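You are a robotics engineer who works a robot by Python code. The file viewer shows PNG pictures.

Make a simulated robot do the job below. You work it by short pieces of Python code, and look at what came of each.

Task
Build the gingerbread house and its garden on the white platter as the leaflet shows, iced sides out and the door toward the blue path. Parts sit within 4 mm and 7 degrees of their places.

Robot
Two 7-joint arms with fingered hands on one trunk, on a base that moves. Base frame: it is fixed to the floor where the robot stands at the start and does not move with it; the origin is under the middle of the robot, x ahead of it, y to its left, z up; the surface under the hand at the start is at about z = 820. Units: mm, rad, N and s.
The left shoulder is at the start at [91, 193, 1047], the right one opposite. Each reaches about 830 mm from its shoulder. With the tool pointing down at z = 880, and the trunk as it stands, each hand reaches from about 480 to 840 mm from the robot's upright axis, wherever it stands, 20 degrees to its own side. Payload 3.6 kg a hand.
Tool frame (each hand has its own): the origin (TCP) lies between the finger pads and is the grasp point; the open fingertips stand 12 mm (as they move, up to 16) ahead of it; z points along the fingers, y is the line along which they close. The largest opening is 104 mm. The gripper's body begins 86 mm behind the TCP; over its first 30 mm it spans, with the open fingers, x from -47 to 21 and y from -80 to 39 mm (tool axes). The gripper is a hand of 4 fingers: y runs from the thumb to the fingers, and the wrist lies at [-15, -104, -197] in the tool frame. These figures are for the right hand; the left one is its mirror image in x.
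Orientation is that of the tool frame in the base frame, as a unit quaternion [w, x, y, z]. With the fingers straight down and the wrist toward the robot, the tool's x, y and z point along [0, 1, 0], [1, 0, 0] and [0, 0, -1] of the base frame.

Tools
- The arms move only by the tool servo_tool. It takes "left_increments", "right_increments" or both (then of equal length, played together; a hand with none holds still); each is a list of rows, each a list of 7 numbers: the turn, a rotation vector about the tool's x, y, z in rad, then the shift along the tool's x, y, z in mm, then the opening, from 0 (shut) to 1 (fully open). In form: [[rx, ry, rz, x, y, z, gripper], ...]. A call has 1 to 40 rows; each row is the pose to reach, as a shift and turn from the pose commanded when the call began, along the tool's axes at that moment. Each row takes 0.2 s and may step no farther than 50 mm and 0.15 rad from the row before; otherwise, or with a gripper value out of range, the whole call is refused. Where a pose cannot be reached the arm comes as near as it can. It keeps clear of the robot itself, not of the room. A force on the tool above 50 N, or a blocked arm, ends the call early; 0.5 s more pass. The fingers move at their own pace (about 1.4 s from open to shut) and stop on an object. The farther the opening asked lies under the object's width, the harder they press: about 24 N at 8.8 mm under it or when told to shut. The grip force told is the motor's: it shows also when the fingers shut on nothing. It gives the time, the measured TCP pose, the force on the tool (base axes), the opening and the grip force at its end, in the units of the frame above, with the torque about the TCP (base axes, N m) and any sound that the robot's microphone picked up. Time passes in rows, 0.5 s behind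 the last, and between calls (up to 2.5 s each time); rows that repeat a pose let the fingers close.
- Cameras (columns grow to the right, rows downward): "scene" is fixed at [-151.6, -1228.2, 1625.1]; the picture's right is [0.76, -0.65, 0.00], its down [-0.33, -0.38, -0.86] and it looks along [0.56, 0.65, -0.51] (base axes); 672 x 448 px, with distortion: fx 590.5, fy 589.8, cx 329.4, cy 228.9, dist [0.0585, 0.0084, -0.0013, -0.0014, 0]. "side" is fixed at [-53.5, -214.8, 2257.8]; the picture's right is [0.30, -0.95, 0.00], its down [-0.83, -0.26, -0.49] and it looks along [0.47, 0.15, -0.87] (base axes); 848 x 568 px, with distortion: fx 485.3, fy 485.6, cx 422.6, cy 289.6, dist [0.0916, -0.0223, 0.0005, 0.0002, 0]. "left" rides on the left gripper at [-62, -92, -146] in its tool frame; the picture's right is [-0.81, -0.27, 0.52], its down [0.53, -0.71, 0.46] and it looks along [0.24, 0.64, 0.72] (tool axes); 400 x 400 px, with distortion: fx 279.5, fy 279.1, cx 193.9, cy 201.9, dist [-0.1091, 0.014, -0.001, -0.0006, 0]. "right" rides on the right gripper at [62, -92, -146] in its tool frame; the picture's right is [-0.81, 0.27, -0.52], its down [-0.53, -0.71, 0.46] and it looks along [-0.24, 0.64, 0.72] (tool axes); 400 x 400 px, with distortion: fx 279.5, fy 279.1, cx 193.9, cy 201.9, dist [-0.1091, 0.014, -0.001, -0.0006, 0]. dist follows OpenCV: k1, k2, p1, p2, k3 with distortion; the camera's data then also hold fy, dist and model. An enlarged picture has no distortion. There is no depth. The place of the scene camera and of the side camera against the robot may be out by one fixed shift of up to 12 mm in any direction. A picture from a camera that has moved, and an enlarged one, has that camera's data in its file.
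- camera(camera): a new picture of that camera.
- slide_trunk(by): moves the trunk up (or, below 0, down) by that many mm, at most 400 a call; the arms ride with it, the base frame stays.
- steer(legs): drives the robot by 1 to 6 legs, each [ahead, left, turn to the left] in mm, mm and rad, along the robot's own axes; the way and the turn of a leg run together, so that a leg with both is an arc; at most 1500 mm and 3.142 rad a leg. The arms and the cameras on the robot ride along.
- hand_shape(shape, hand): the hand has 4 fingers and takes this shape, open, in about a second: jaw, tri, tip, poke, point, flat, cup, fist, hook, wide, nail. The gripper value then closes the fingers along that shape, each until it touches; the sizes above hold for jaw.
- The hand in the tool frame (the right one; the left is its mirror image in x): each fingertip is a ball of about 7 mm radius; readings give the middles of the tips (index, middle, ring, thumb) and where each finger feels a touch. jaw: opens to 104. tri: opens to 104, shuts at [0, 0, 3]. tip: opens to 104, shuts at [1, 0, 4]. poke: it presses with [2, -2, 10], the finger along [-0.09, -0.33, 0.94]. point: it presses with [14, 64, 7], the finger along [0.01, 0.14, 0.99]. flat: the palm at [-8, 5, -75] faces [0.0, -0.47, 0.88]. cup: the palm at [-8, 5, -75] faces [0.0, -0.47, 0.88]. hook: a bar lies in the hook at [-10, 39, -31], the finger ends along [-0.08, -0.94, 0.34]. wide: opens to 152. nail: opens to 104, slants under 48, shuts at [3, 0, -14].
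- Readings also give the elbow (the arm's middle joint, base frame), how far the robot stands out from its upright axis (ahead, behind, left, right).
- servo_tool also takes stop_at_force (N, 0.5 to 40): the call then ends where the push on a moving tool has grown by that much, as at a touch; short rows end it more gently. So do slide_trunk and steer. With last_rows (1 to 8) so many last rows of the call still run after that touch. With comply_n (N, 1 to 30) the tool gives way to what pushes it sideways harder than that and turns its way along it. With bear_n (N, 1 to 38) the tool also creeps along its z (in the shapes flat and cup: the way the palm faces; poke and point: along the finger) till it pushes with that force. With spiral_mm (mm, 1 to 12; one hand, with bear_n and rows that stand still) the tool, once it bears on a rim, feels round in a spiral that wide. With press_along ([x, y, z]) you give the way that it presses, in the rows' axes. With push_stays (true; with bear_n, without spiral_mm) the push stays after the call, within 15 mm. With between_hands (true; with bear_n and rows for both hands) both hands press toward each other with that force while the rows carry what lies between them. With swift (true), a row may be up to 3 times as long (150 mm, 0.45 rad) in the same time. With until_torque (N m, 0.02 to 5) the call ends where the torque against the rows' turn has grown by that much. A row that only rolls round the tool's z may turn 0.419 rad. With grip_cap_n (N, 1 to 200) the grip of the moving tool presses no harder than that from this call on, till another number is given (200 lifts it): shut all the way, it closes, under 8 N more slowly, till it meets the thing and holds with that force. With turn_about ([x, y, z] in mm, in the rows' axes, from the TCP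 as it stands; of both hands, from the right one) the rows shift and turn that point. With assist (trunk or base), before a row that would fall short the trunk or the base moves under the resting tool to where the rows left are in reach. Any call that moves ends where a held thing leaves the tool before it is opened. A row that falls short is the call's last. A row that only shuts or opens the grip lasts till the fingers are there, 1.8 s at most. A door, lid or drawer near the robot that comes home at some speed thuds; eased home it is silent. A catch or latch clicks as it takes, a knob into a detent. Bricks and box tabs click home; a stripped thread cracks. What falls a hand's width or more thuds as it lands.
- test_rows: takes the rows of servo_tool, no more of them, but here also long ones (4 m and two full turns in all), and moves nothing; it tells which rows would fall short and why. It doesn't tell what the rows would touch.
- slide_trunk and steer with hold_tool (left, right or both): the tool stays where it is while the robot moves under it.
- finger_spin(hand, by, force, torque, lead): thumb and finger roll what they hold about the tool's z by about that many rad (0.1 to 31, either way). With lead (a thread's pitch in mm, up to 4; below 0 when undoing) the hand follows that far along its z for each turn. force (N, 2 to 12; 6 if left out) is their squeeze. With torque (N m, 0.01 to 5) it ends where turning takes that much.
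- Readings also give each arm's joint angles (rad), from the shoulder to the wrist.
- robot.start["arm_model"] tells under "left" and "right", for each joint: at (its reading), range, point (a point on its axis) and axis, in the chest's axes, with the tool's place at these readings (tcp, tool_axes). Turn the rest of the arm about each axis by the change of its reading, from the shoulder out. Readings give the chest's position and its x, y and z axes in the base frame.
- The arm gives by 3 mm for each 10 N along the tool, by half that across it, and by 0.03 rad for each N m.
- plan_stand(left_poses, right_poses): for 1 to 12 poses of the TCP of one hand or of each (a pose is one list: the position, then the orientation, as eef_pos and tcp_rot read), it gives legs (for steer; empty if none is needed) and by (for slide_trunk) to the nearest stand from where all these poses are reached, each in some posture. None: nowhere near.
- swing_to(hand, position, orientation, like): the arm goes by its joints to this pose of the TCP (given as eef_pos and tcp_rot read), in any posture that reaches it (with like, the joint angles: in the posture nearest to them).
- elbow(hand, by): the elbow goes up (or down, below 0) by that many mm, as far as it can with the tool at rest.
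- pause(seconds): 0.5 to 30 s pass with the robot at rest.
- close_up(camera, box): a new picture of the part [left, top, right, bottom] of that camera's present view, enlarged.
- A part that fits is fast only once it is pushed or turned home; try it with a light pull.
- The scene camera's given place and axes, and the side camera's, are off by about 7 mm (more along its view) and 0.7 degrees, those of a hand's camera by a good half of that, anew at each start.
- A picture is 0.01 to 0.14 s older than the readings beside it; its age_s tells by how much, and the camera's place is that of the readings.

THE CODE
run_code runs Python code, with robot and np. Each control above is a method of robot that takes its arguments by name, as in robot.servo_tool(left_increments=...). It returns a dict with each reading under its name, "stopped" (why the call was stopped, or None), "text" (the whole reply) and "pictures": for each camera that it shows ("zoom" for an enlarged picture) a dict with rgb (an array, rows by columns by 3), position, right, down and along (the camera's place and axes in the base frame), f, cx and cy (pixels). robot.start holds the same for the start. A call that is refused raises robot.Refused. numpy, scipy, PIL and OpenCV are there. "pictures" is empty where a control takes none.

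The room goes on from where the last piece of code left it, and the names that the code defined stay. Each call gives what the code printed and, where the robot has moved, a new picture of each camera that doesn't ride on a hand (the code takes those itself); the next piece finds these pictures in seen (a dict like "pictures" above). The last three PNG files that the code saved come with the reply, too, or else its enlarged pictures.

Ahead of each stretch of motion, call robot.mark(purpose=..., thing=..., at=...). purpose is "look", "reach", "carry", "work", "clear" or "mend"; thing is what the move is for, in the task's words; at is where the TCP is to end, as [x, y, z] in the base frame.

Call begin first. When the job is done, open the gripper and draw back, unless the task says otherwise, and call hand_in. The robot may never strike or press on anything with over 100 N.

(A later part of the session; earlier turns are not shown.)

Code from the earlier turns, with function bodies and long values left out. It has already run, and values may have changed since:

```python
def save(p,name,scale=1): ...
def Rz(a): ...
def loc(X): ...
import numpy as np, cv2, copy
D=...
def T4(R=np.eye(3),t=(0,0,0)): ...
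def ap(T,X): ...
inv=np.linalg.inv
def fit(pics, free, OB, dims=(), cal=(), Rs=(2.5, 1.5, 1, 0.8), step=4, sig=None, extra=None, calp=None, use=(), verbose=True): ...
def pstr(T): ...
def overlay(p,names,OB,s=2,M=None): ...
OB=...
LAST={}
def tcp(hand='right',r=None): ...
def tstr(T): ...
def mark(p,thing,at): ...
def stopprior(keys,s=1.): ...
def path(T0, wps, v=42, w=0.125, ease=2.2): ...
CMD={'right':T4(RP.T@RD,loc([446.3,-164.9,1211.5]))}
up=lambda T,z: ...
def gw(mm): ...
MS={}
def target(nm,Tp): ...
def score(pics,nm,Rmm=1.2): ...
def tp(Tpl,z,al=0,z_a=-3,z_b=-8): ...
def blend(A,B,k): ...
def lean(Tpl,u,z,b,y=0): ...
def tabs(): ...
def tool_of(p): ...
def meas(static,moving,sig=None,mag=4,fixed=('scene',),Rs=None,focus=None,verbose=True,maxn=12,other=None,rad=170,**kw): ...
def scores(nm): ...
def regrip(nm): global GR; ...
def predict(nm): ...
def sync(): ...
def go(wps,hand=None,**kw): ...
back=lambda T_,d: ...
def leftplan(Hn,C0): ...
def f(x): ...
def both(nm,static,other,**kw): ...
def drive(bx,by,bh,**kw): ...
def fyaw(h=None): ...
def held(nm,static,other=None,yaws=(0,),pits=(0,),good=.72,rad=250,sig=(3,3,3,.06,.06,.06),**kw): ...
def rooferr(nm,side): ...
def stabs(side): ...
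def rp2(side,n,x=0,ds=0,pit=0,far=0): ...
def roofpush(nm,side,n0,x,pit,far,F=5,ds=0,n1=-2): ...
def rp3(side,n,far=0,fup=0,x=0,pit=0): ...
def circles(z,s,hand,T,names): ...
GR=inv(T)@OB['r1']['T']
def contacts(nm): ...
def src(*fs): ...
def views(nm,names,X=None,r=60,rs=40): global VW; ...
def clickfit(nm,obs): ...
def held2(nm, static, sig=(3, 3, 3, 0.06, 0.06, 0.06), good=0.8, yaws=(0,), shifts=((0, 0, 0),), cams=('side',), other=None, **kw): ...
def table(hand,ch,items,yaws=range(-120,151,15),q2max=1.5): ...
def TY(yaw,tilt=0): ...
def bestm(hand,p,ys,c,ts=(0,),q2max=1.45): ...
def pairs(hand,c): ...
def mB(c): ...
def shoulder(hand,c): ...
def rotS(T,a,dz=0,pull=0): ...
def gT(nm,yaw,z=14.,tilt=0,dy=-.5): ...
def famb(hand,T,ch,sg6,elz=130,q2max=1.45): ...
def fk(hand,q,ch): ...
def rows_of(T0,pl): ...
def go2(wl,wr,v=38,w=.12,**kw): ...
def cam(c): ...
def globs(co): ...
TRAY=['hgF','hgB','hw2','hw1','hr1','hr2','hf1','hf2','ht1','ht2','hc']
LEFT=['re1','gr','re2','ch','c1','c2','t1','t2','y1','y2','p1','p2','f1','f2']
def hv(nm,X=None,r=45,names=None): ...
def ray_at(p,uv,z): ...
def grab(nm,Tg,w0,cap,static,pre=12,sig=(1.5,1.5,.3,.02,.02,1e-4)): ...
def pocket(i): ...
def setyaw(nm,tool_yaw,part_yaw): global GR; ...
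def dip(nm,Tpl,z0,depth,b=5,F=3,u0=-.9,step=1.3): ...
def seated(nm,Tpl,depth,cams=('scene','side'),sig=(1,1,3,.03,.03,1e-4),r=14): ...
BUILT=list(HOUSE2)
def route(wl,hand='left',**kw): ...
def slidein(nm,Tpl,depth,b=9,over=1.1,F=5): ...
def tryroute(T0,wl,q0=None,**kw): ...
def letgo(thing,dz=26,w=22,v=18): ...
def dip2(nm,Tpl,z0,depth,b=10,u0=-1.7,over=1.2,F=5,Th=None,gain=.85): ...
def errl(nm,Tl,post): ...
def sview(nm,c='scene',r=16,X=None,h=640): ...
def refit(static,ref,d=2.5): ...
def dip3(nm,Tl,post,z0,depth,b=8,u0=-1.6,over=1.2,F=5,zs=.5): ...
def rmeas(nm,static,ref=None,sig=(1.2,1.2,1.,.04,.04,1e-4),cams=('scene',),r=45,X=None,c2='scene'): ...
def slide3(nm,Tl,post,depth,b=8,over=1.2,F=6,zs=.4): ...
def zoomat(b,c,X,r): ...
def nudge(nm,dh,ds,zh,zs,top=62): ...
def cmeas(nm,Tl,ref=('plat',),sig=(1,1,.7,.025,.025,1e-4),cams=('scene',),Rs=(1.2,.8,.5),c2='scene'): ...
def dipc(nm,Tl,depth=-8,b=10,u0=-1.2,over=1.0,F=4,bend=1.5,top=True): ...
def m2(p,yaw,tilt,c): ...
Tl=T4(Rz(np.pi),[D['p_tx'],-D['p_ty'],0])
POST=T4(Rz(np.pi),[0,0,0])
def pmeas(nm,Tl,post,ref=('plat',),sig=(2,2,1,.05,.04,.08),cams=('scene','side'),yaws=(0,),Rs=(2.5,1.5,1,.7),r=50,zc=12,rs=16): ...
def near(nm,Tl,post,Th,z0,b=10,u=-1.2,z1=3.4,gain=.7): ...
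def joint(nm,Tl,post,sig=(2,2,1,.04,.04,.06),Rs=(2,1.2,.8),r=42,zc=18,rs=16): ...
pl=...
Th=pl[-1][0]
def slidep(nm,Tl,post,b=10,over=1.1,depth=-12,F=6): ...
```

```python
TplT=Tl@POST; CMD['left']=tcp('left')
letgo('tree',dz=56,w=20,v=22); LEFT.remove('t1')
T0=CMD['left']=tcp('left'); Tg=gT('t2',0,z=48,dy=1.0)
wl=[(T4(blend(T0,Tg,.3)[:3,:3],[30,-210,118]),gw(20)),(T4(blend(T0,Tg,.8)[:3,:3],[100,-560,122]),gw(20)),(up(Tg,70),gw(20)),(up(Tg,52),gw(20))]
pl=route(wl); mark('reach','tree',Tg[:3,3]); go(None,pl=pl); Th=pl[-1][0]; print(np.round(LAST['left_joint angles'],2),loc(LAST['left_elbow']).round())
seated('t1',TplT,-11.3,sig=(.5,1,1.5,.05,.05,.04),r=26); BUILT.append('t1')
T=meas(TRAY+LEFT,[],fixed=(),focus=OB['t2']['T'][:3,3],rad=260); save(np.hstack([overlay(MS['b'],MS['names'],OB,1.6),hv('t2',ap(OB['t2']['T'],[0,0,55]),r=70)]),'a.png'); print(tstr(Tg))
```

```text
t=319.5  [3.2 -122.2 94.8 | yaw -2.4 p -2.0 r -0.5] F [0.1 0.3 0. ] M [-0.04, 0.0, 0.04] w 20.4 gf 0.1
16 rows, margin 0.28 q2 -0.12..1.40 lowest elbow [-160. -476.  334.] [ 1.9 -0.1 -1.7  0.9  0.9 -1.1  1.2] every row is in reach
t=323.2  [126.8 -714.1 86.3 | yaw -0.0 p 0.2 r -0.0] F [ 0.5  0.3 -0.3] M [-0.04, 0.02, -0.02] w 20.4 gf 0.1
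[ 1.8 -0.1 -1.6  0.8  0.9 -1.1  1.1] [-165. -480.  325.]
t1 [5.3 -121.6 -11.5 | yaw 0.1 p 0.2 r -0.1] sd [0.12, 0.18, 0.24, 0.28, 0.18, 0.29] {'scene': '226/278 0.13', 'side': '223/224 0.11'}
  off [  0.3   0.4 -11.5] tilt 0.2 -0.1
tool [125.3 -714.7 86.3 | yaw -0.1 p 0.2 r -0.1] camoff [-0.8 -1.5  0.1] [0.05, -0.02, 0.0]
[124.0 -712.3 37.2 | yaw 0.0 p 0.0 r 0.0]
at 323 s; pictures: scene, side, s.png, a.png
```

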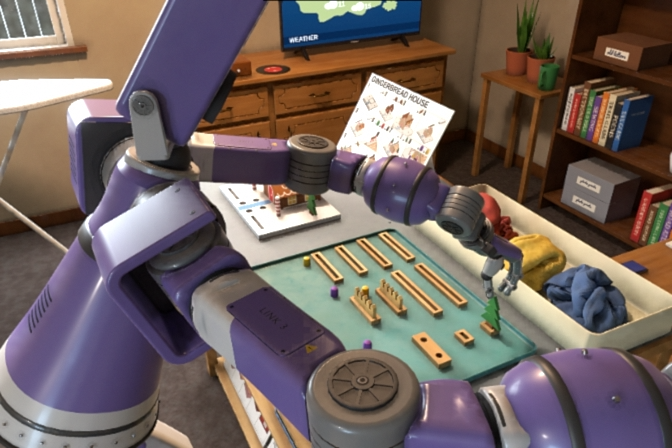

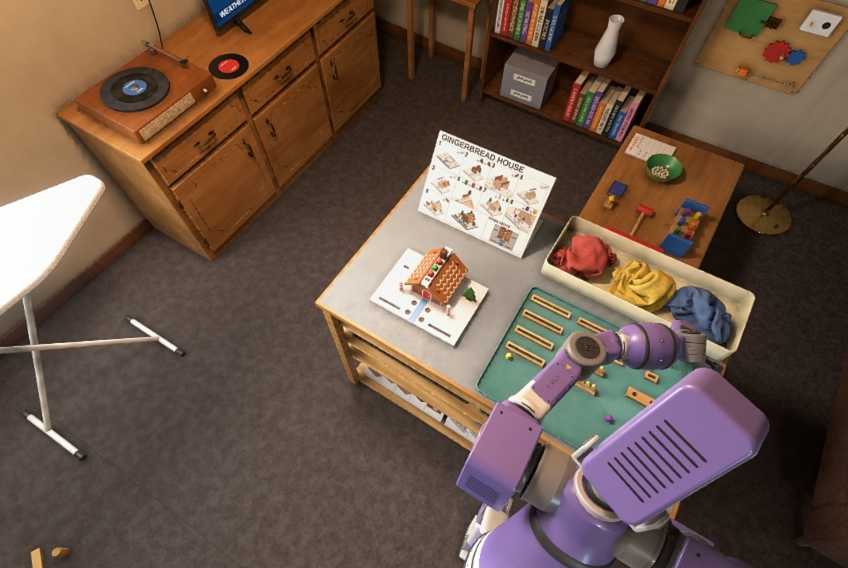

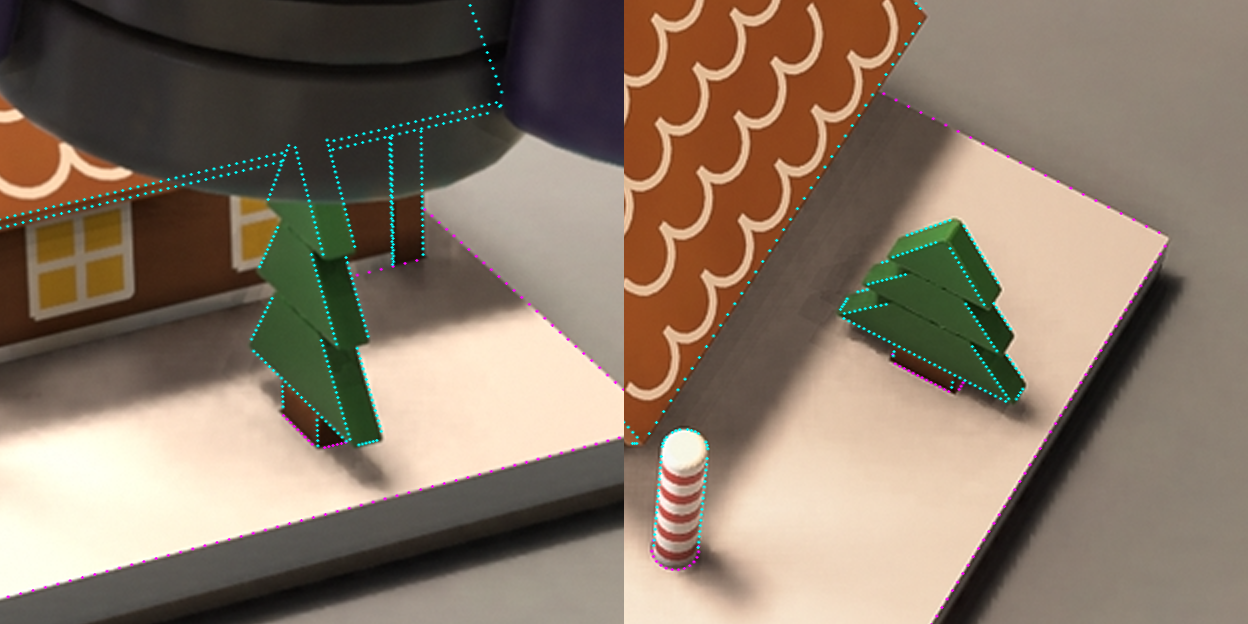

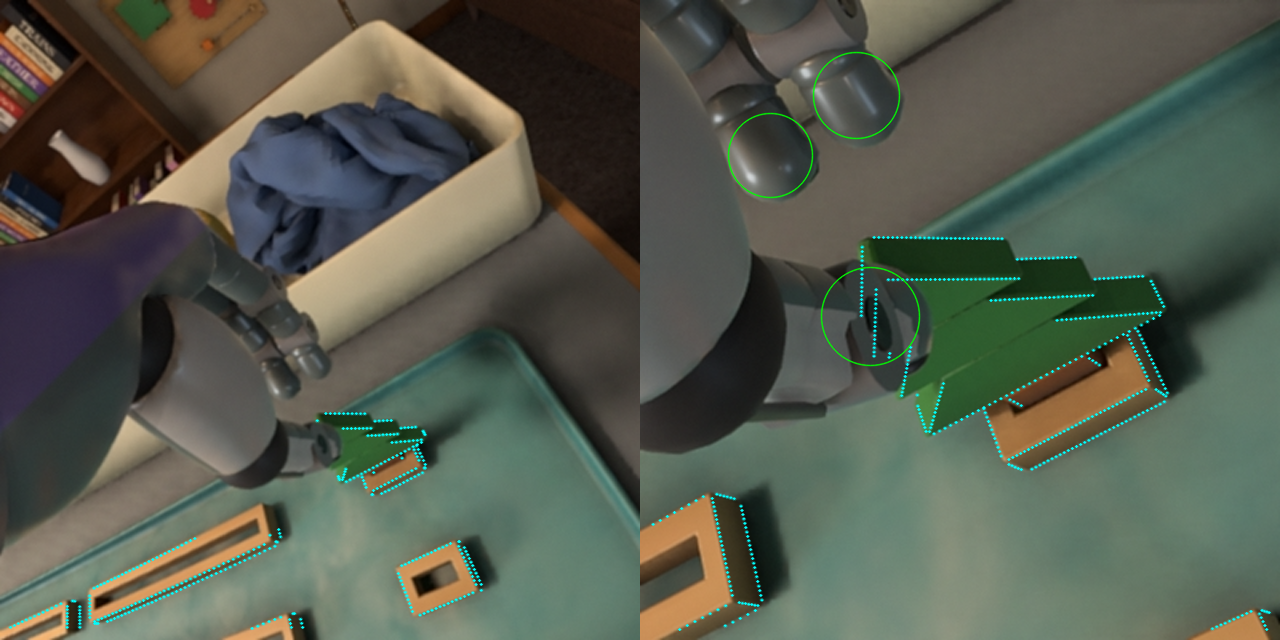

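```python
CMD['left']=blend(Th,MS['T'],.6)
grab('t2',Tg,20,14,TRAY+LEFT,pre=42,sig=(.7,1,.3,.04,.03,.06))
assert LAST['left_grip_force']>8 and sum(t is not None for t in LAST['left_touch'])>=3
Tl=T4(Rz(np.pi),[D['p_tx'],D['p_ty'],0]); T0=CMD['left']
mark('carry','tree',target('t2',tp(Tl@POST,-11.3))[:3,3]); go(None,pl=path(T0,[(up(T0,18),0)],v=9)[:-1]+path(up(T0,18),[(up(T0,35),0),(T4(T0[:3,:3],T0[:3,3]+[-25,45,85]),0)]))
drive(-522,-460,.12); print(tstr(CMD['left']),loc(LAST['left_elbow']).round(),np.round(LAST['left_joint angles'],2))
Th=target('t2',lean(Tl,-1.2,13,8)@POST); T0=CMD['left']=tcp('left'); print(tstr(Th))
wl=[(T4(blend(T0,Th,.4)[:3,:3],[30,-220,185]),0),(T4(blend(T0,Th,.7)[:3,:3],[-25,-40,222]),0),(T4(blend(T0,Th,.9)[:3,:3],[-25,70,205]),0),(up(Th,70),0),(up(Th,14),0),(Th,0)]
pl=route(wl)
TP_=np.array([[0,0,0],[0,27,20],[0,-27,20],[0,9,0],[0,-9,0]],float)
for T,g in pl[4:]: print(ap(T@GR,TP_).min(0).round(),ap(T@GR,TP_).max(0).round())
```

```text
t=326.8  [125.0 -712.4 35.3 | yaw -0.2 p 0.2 r -0.0] F [ 0.  -0.6 -0.9] M [-0.01, -0.01, -0.05] w 4.2 gf 14.0
  tips [[-7.7, 8.0, 2.5], [8.7, 7.4, 4.5], [23.7, -6.5, -62.1], [0.4, -10.1, 2.7]] [[-8.4, 3.5, 3.1], [7.8, 1.8, 4.5], None, [0.4, -5.3, 2.7]]
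t2 [123.3 -711.0 -14.4 | yaw 4.2 p 0.5 r 1.2] {'h': 0.46} moved [0.2 1.3 0.1] tool [125.5 -712.9 35.9 | yaw -0.0 p 0.3 r 0.1] in tool [1.9 -1.9 50.3 | yaw 85.8 p -0.1 r -178.9]
  touch in part [[4.6, -9.7, 47.4], [4.1, 6.6, 45.7], [-3.6, -0.3, 47.6]]
  tips in part [[9.1, -9.3, 48.0], [9.7, 7.0, 45.7], [-8.4, 0.1, 47.6]]
t=328.4  [98.4 -667.6 123.3 | yaw -0.2 p -0.1 r -0.1] F [-0.9  0.2  0.5] M [0.03, 0.02, -0.01] w 4.2 gf 13.8
t=330.6  [102.5 -461.5 122.7 | yaw 6.1 p 0.2 r -0.2] F [ 0.1 -0.4 -0.6] M [-0.01, 0.01, -0.02] w 4.3 gf 13.8
base [-523.639, -464.188, 0.117]
[101.5 -461.8 121.4 | yaw 6.1 p 0.3 r 0.0] [-174. -227.  340.] [ 1.9  0.1 -1.6  1.2  0.9 -1.2  1.2]
[0.9 121.1 63.1 | yaw -4.3 p -8.2 r -0.5]
19 rows, margin 0.48 q2 0.16..1.40 lowest elbow [-378.   22.  322.] [ 1.6  1.2 -1.4  0.9  2.1 -0.6 -0.8] every row is in reach
[  50. -325.  116.] [  57. -272.  136.]
[  38. -286.  125.] [  45. -232.  146.]
[  27. -246.  134.] [  33. -192.  155.]
[  14. -207.  144.] [  19. -153.  165.]
[  -1. -169.  155.] [   3. -115.  175.]
[ -15. -130.  164.] [-11. -77. 184.]
[-24. -90. 171.] [-20. -36. 191.]
[-25. -47. 171.] [-21.   7. 191.]
[-24.  -5. 167.] [-21.  49. 187.]
[-24.  36. 157.] [-20.  90. 177.]
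[-15.  70. 135.] [-12. 124. 155.]
[  0.  91. 102.] [  3. 145. 122.]
[ 3. 95. 60.] [  6. 149.  80.]
[ 3. 95. 27.] [  6. 149.  47.]
[ 3. 95. 13.] [  6. 149.  33.]
at 331 s; pictures: scene, side, a.png
```

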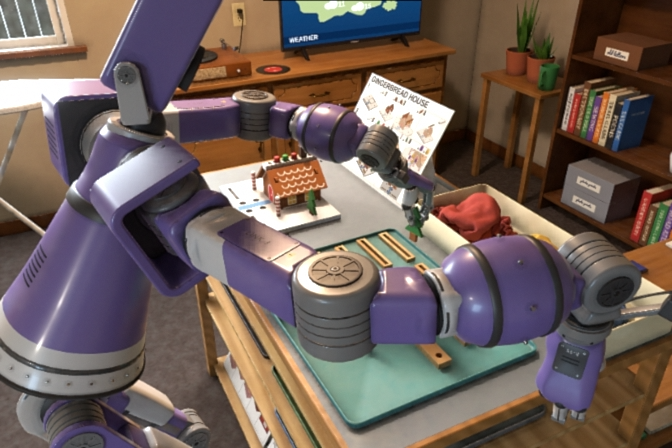

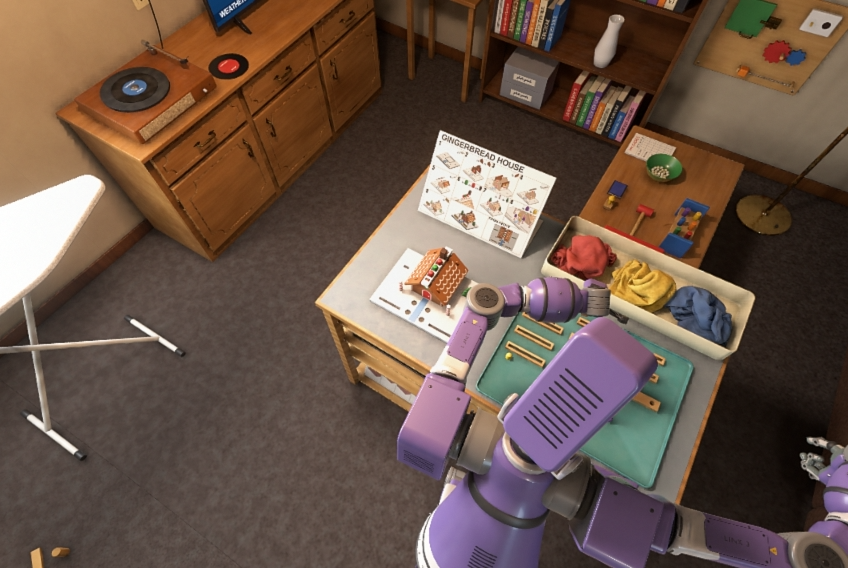

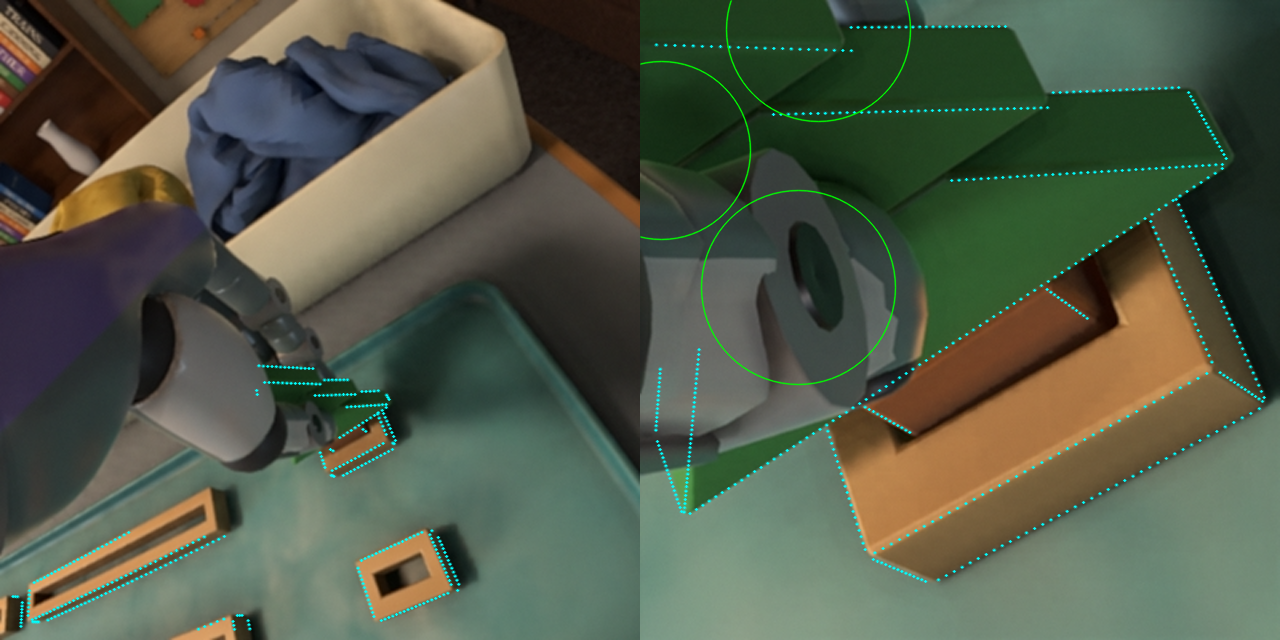

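```python
go(None,pl=pl); print(np.round(LAST['left_joint angles'],2),loc(LAST['left_elbow']).round())
def pmeas(nm,Tl,post,ref=('plat',),sig=(2,2,1,.05,.04,.08),cams=('scene','side'),yaws=(0,),Rs=(2.5,1.5,1,.7),r=50,zc=12,rs=16,thr=.45):
    predict(nm); static=[s for s in BUILT if s!=nm]; meas(static,[nm],fixed=cams,rad=200,verbose=False)
    s=[score(MS['H'],n) for n in ref]; print('  ref',np.round(s,2).tolist())
    if s[0]<thr: refit(static,ref)
    T=MS['T']; P0=T@GR; out=[]
    for yw in yaws:
        OB[nm]['T']=T@T4(Rz(np.radians(yw)),[0,0,0])@GR; fit(MS['H']+MS['F'],{nm:list(sig)},OB,Rs=Rs,verbose=False,step=4); s=scores(nm); out.append((sum(s.values())+s['h'],OB[nm]['T'].copy(),s))
    _,OB[nm]['T'],s=max(out,key=lambda o:o[0]); d=inv(P0)@OB[nm]['T']
    print(nm,s,'slip',pstr(d),'tool',tstr(T)); regrip(nm); X=Tl[:3,3]+[0,0,zc]
    save(np.hstack([hv(nm,X,r=r),sview(nm,'scene',X=X,r=rs,h=640),sview(nm,'side',X=X,r=rs,h=640)]),'a.png'); return errl(nm,Tl,post)
pmeas('t2',Tl,POST,yaws=(0,3,-3),zc=22,rs=20,ref=('r2','plat','c1'),thr=.3); contacts('t2')
```

```text
t=335.0  [0.9 120.4 61.8 | yaw -4.2 p -8.3 r -0.4] F [-0.3  0.7 -0.3] M [0.01, 0.02, 0.01] w 3.7 gf 14.0
[ 1.6  1.2 -1.4  0.9  2.1 -0.6 -0.8] [-377.   22.  321.]
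  ref [0.86, 0.62, 0.49]
t2 {'h': 0.52, 'sc': 0.87, 'si': 0.4} slip [-0.7 -0.6 -0.6 | yaw -1.1 p 2.3 r -1.5] tool [1.1 121.0 63.2 | yaw -3.9 p -8.2 r -0.4]
  lean frame: u,v,z [-0.8  0.5 12.5] yaw -0.7 lean 5.7 side 1.2
  touch in part [[4.3, -10.9, 47.4], [3.3, 6.2, 47.3], [-4.8, -0.8, 48.0]]
at 335 s; pictures: scene, side, a.png
```

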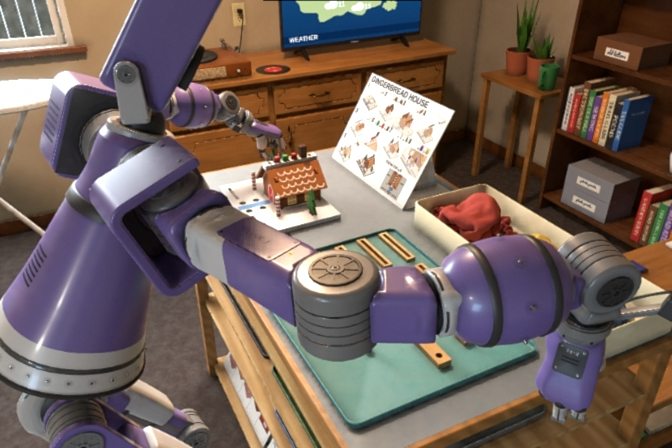

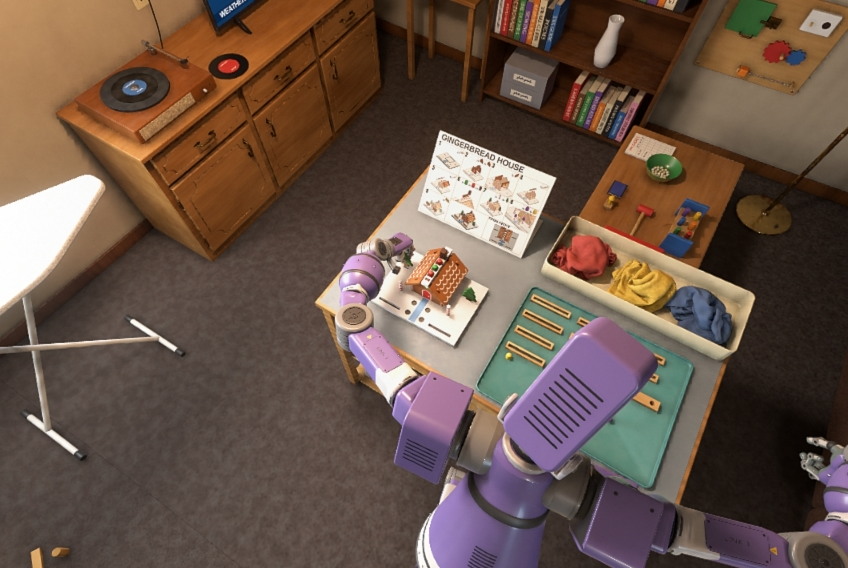

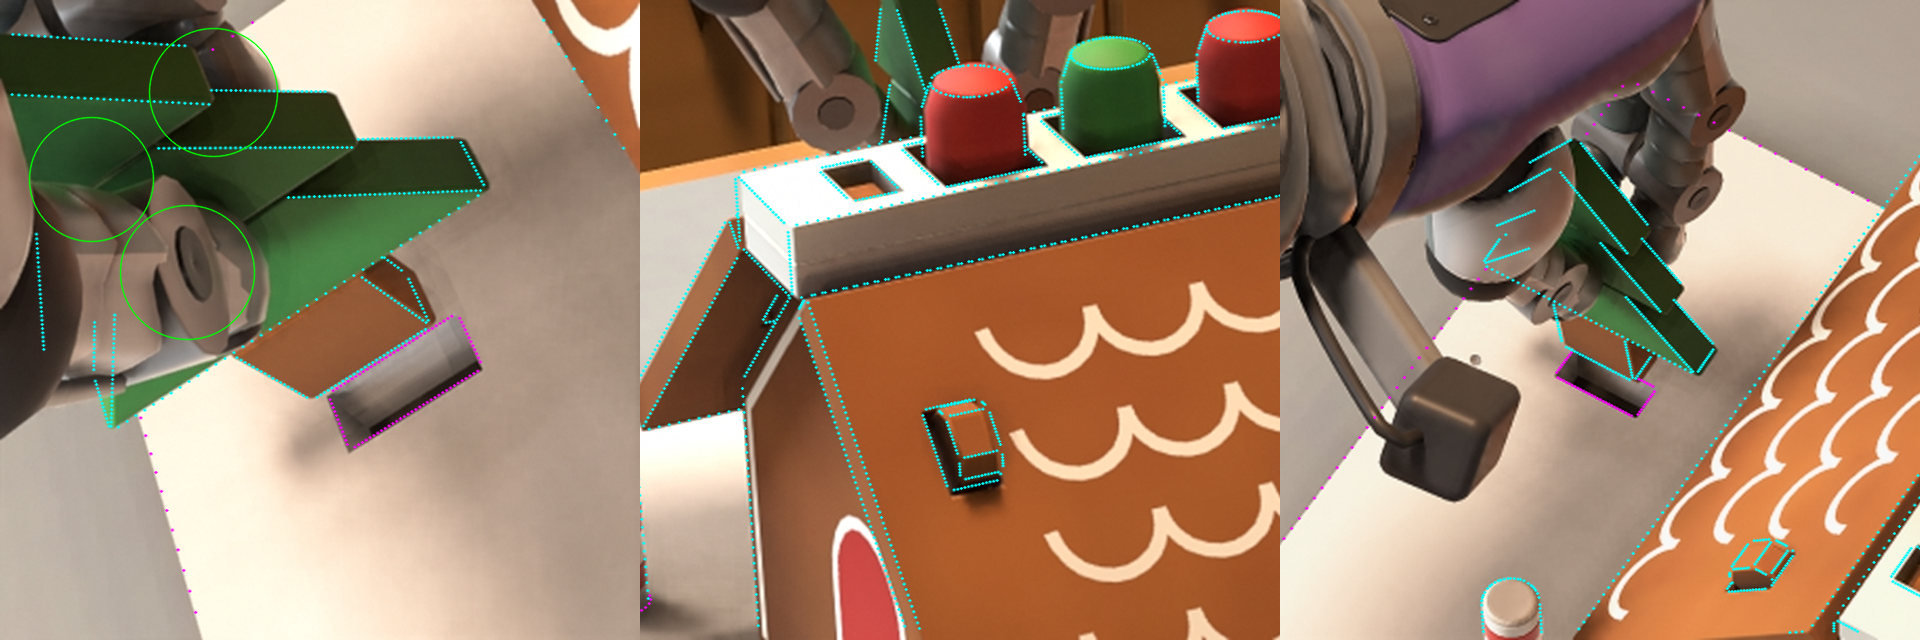

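```python
CMD['left']=blend(Th,MS['T'],.7)
pl=[(target('t2',lean(Tl,u,z,b,y=-.3)@POST),0) for u,z,b in((-1.3,10.5,7),(-1.3,7.6,8.5),(-1.3,5,9),(-1.3,3,9),(-1.3,1.6,9),(-1.3,.4,9),(-1.1,-.6,9),(-.8,-1.6,9),(-.6,-2.6,9))]
r=go(None,pl=pl,stop_at_force=2.5); sync(); Th=pl[-1][0]
pmeas('t2',Tl,POST,zc=15,rs=16,r=42,ref=('r2','plat','c1'),thr=.3)
```

```text
t=337.1  [-2.7 119.6 51.3 | yaw -3.7 p -11.4 r 1.3] F [-0.1  0.7  1.4] M [-0.01, -0.03, 0.03] w 3.3 gf 14.4
  ref [0.87, 0.53, 0.58]
t2 {'h': 0.53, 'sc': 0.85, 'si': 0.4} slip [-0.6 -1.6 0.3 | yaw 0.1 p 0.6 r -1.8] tool [-3.2 120.2 51.2 | yaw -3.2 p -11.4 r 1.1]
  lean frame: u,v,z [1.2 1.6 1. ] yaw 0.1 lean 8.4 side 1.7
at 337 s; pictures: scene, side, a.png
```

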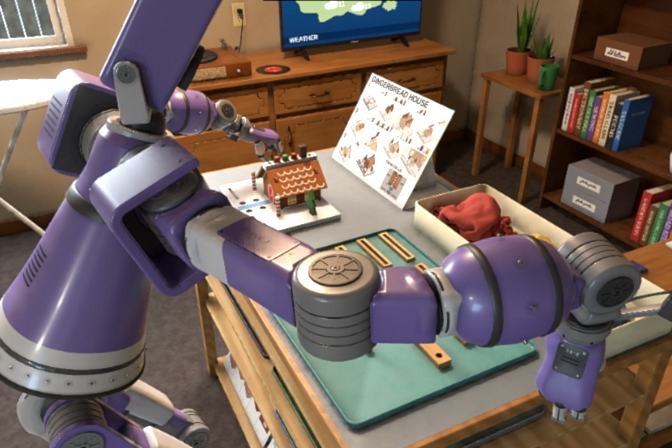

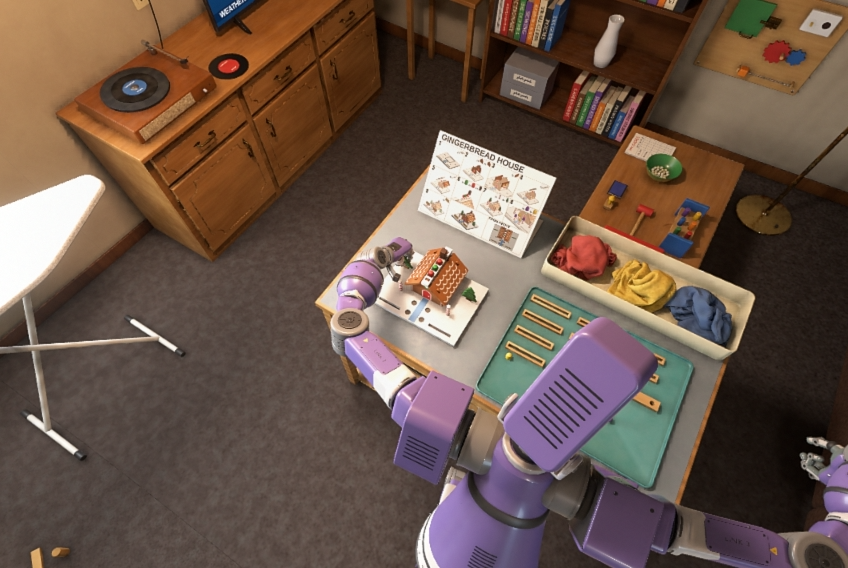

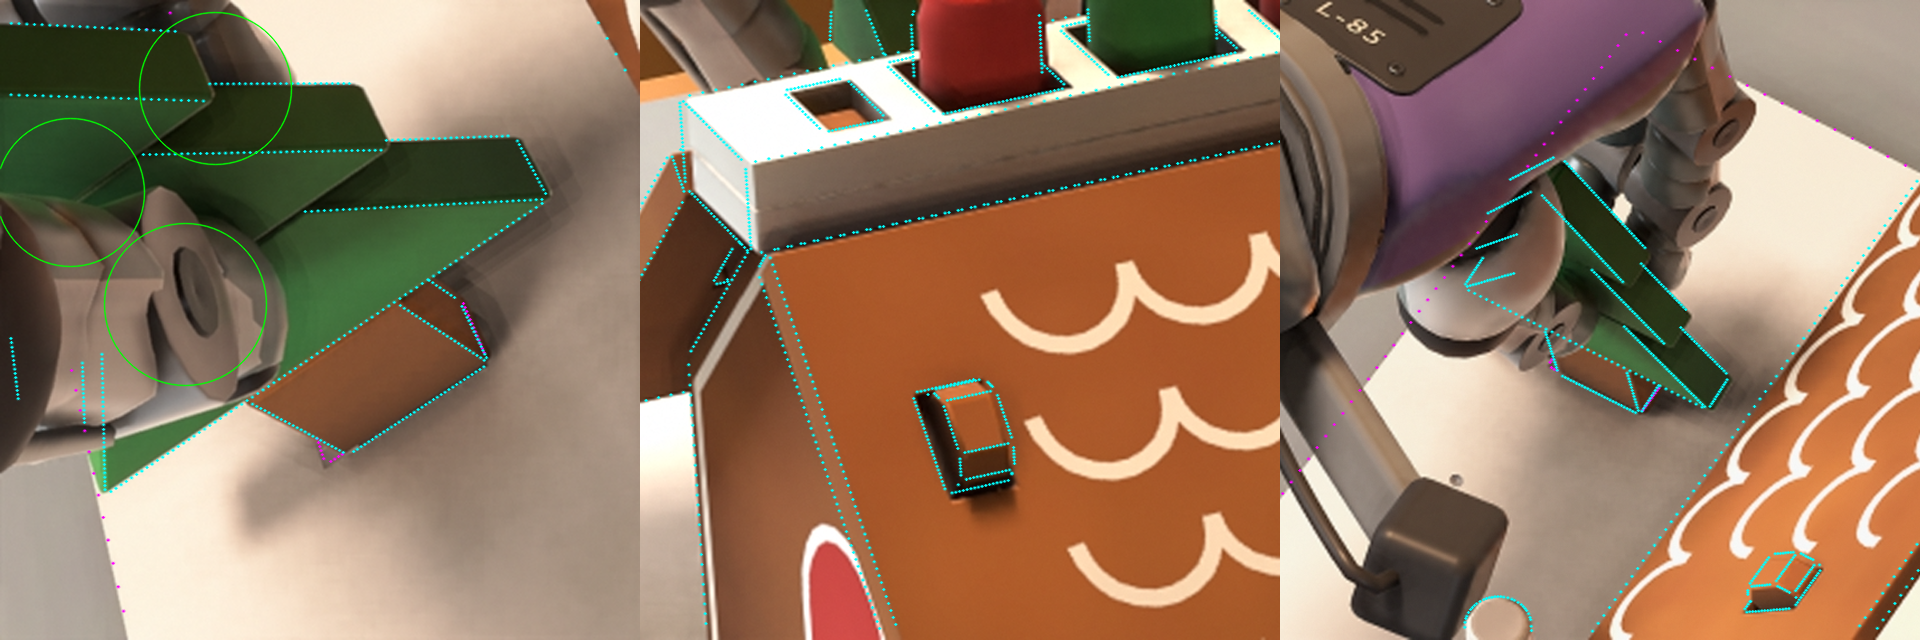

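```python
pl=[(target('t2',lean(Tl,u,z,b,y=v)@POST),0) for u,v,z,b in((.8,1.2,3,8.7),(-.4,.4,3.2,9),(-1,0,2.6,9),(-1,0,1.4,9),(-1,0,.3,9))]
r=go(None,pl=pl,stop_at_force=2.5); sync(); Th=pl[-1][0]
pmeas('t2',Tl,POST,zc=15,rs=16,r=42,ref=('r2','plat','c1'),thr=.3)
```

```text
t=338.8 STOP:stopped in row 5 ( force [-2.7 119.9 51.8 | yaw -3.8 p -11.5 r 2.8] F [ 0.6 -0.7  1.2] M [0.05, 0.0, 0.02] w 3.3 gf 13.7
  ref [0.85, 0.4, 0.61]
t2 {'h': 0.56, 'sc': 0.63, 'si': 0.32} slip [-1.5 -1.3 0.6 | yaw -1.2 p 1.7 r -1.8] tool [-2.4 120.2 51.5 | yaw -3.6 p -11.5 r 2.7]
  lean frame: u,v,z [1.7 1.6 1.6] yaw -1.3 lean 6.9 side 1.7
at 339 s; pictures: scene, side, a.png
```

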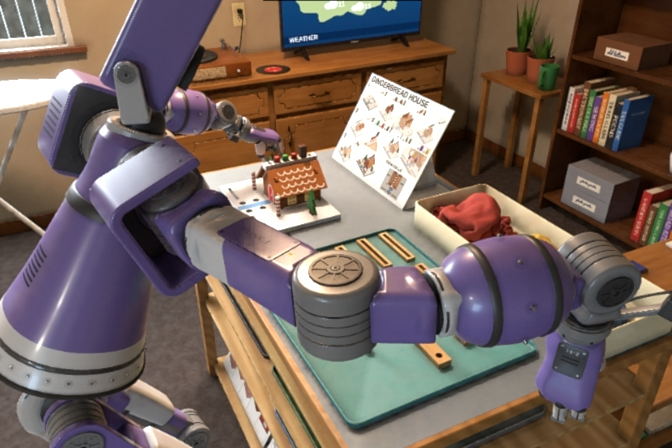

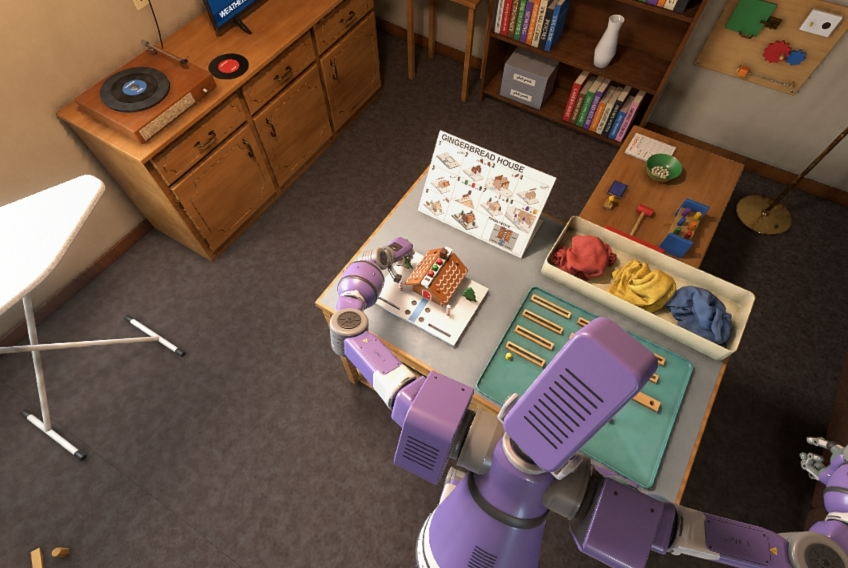

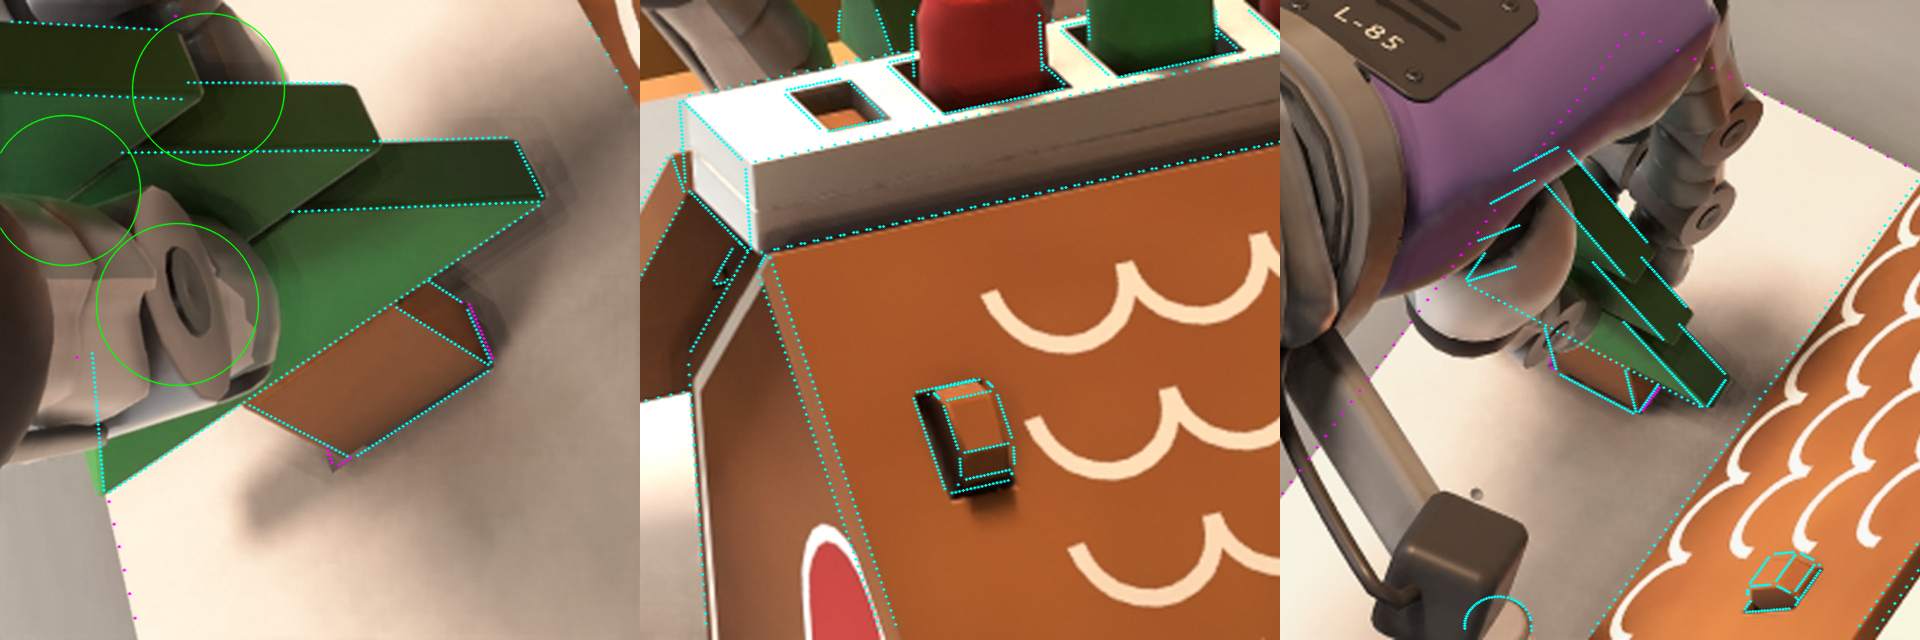

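```python
pl=[(target('t2',lean(Tl,u,z,b,y=v)@POST),0) for u,v,z,b in((1.7,1.6,4.6,6.9),(1.2,1.2,6.2,7.5),(-.3,.4,6,8.6),(-1,0,5,9))]
r=go(None,pl=pl); Th=pl[-1][0]
pmeas('t2',Tl,POST,zc=15,rs=16,r=42,ref=('r2','plat','c1'),thr=.3); print(tstr(Th),LAST['left_fingertips']); contacts('t2')
```

```text
t=339.9  [-1.0 118.8 53.4 | yaw -2.5 p -14.0 r 4.4] F [ 1.  -0.5  0.5] M [0.0, 0.0, 0.0] w 3.3 gf 13.9
  ref [0.68, 0.34, 0.5]
t2 {'h': 0.55, 'sc': 0.86, 'si': 0.48} slip [1.2 1.4 -0.2 | yaw 0.9 p -1.8 r 2.1] tool [-1.5 120.6 53.0 | yaw -2.3 p -13.9 r 4.6]
  lean frame: u,v,z [-2.5 -2.   3.4] yaw 1.1 lean 11.1 side -2.0
[-1.5 120.1 54.6 | yaw -2.4 p -13.6 r 4.6] [[-9.0, 7.7, 2.9], [8.1, 7.0, 3.9], [25.5, -4.1, -64.7], [0.2, -10.1, 2.5]]
  touch in part [[3.6, -10.4, 47.2], [4.1, 6.2, 47.0], [-4.4, -1.2, 47.1]]
at 340 s; pictures: scene, side, a.png
```

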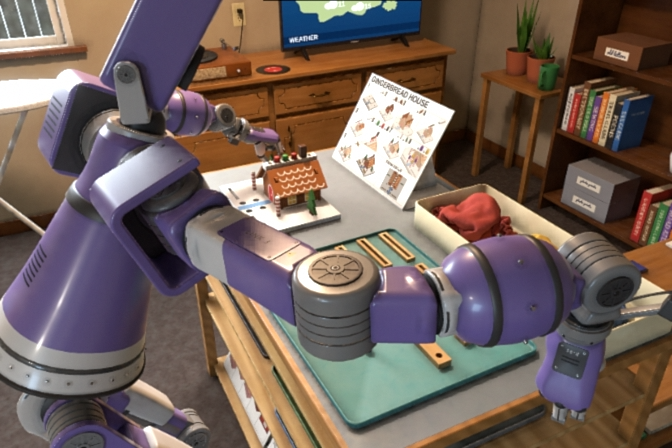

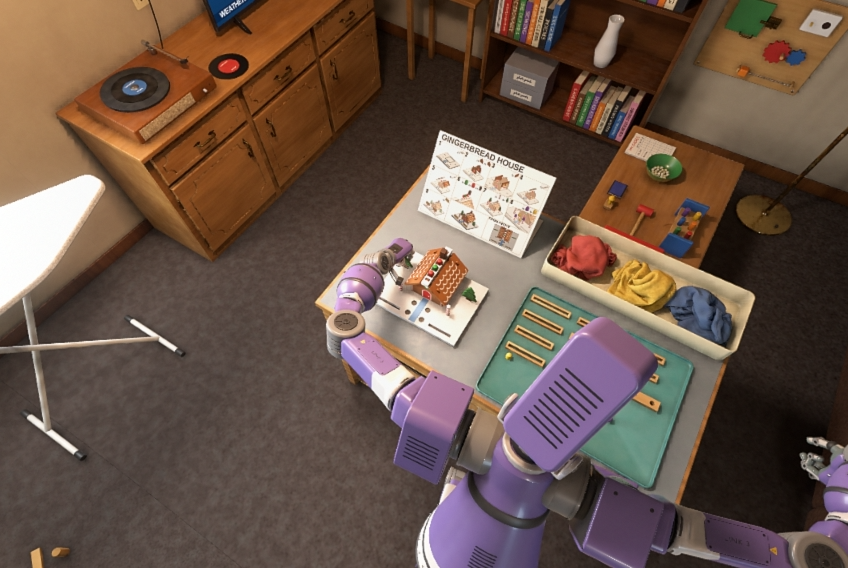

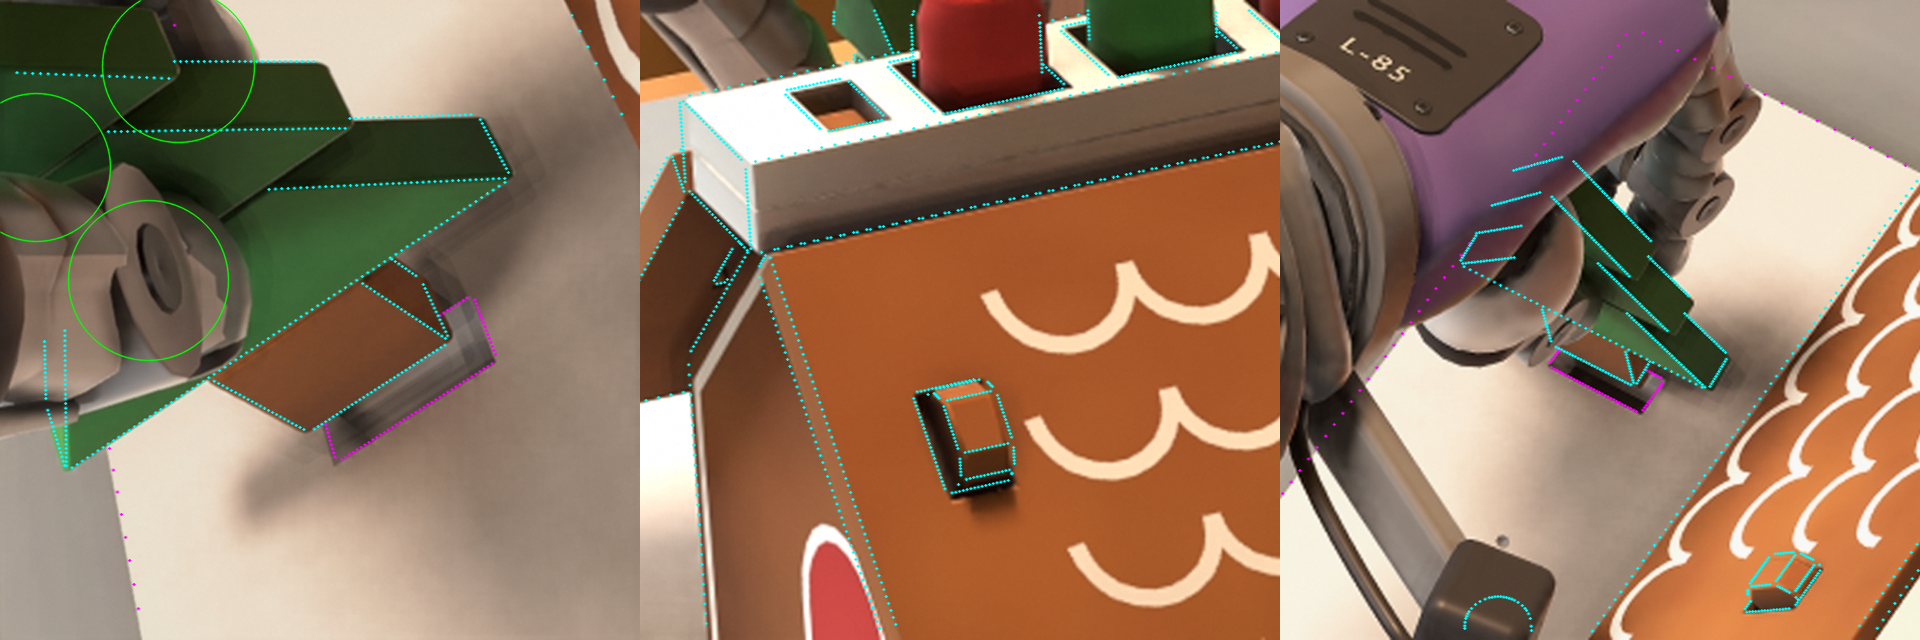

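```python
CMD['left']=blend(Th,MS['T'],.9)
pl=[(target('t2',lean(Tl,u,z,b,y=v)@POST),0) for u,v,z,b in((-1.7,-.4,3.2,10.5),(-1.5,-.2,2.4,10.5),(-1.5,-.2,1.3,10.5),(-1.5,-.2,.2,10.5))]
r=go(None,pl=pl,stop_at_force=2.5); stopped=r['stopped']; sync(); Th=pl[-1][0]
pmeas('t2',Tl,POST,zc=15,rs=16,r=42,ref=('r2','plat','c1'),thr=.3); print(tstr(Th))
```

```text
t=341.1  [-2.2 120.0 50.7 | yaw -3.4 p -13.5 r 2.4] F [-0.5 -0.8 -0.7] M [-0.04, 0.02, 0.04] w 3.3 gf 14.7
  ref [0.87, 0.31, 0.59]
t2 {'h': 0.51, 'sc': 0.84, 'si': 0.52} slip [0.2 0.7 -0.4 | yaw 0.6 p -0.0 r 0.6] tool [-2.1 120.1 51.0 | yaw -3.1 p -13.5 r 2.6]
  lean frame: u,v,z [-1.8 -0.2  1. ] yaw 0.8 lean 10.7 side -0.5
[-2.0 120.8 49.9 | yaw -3.3 p -13.3 r 2.6]
at 341 s; pictures: scene, side, a.png
```

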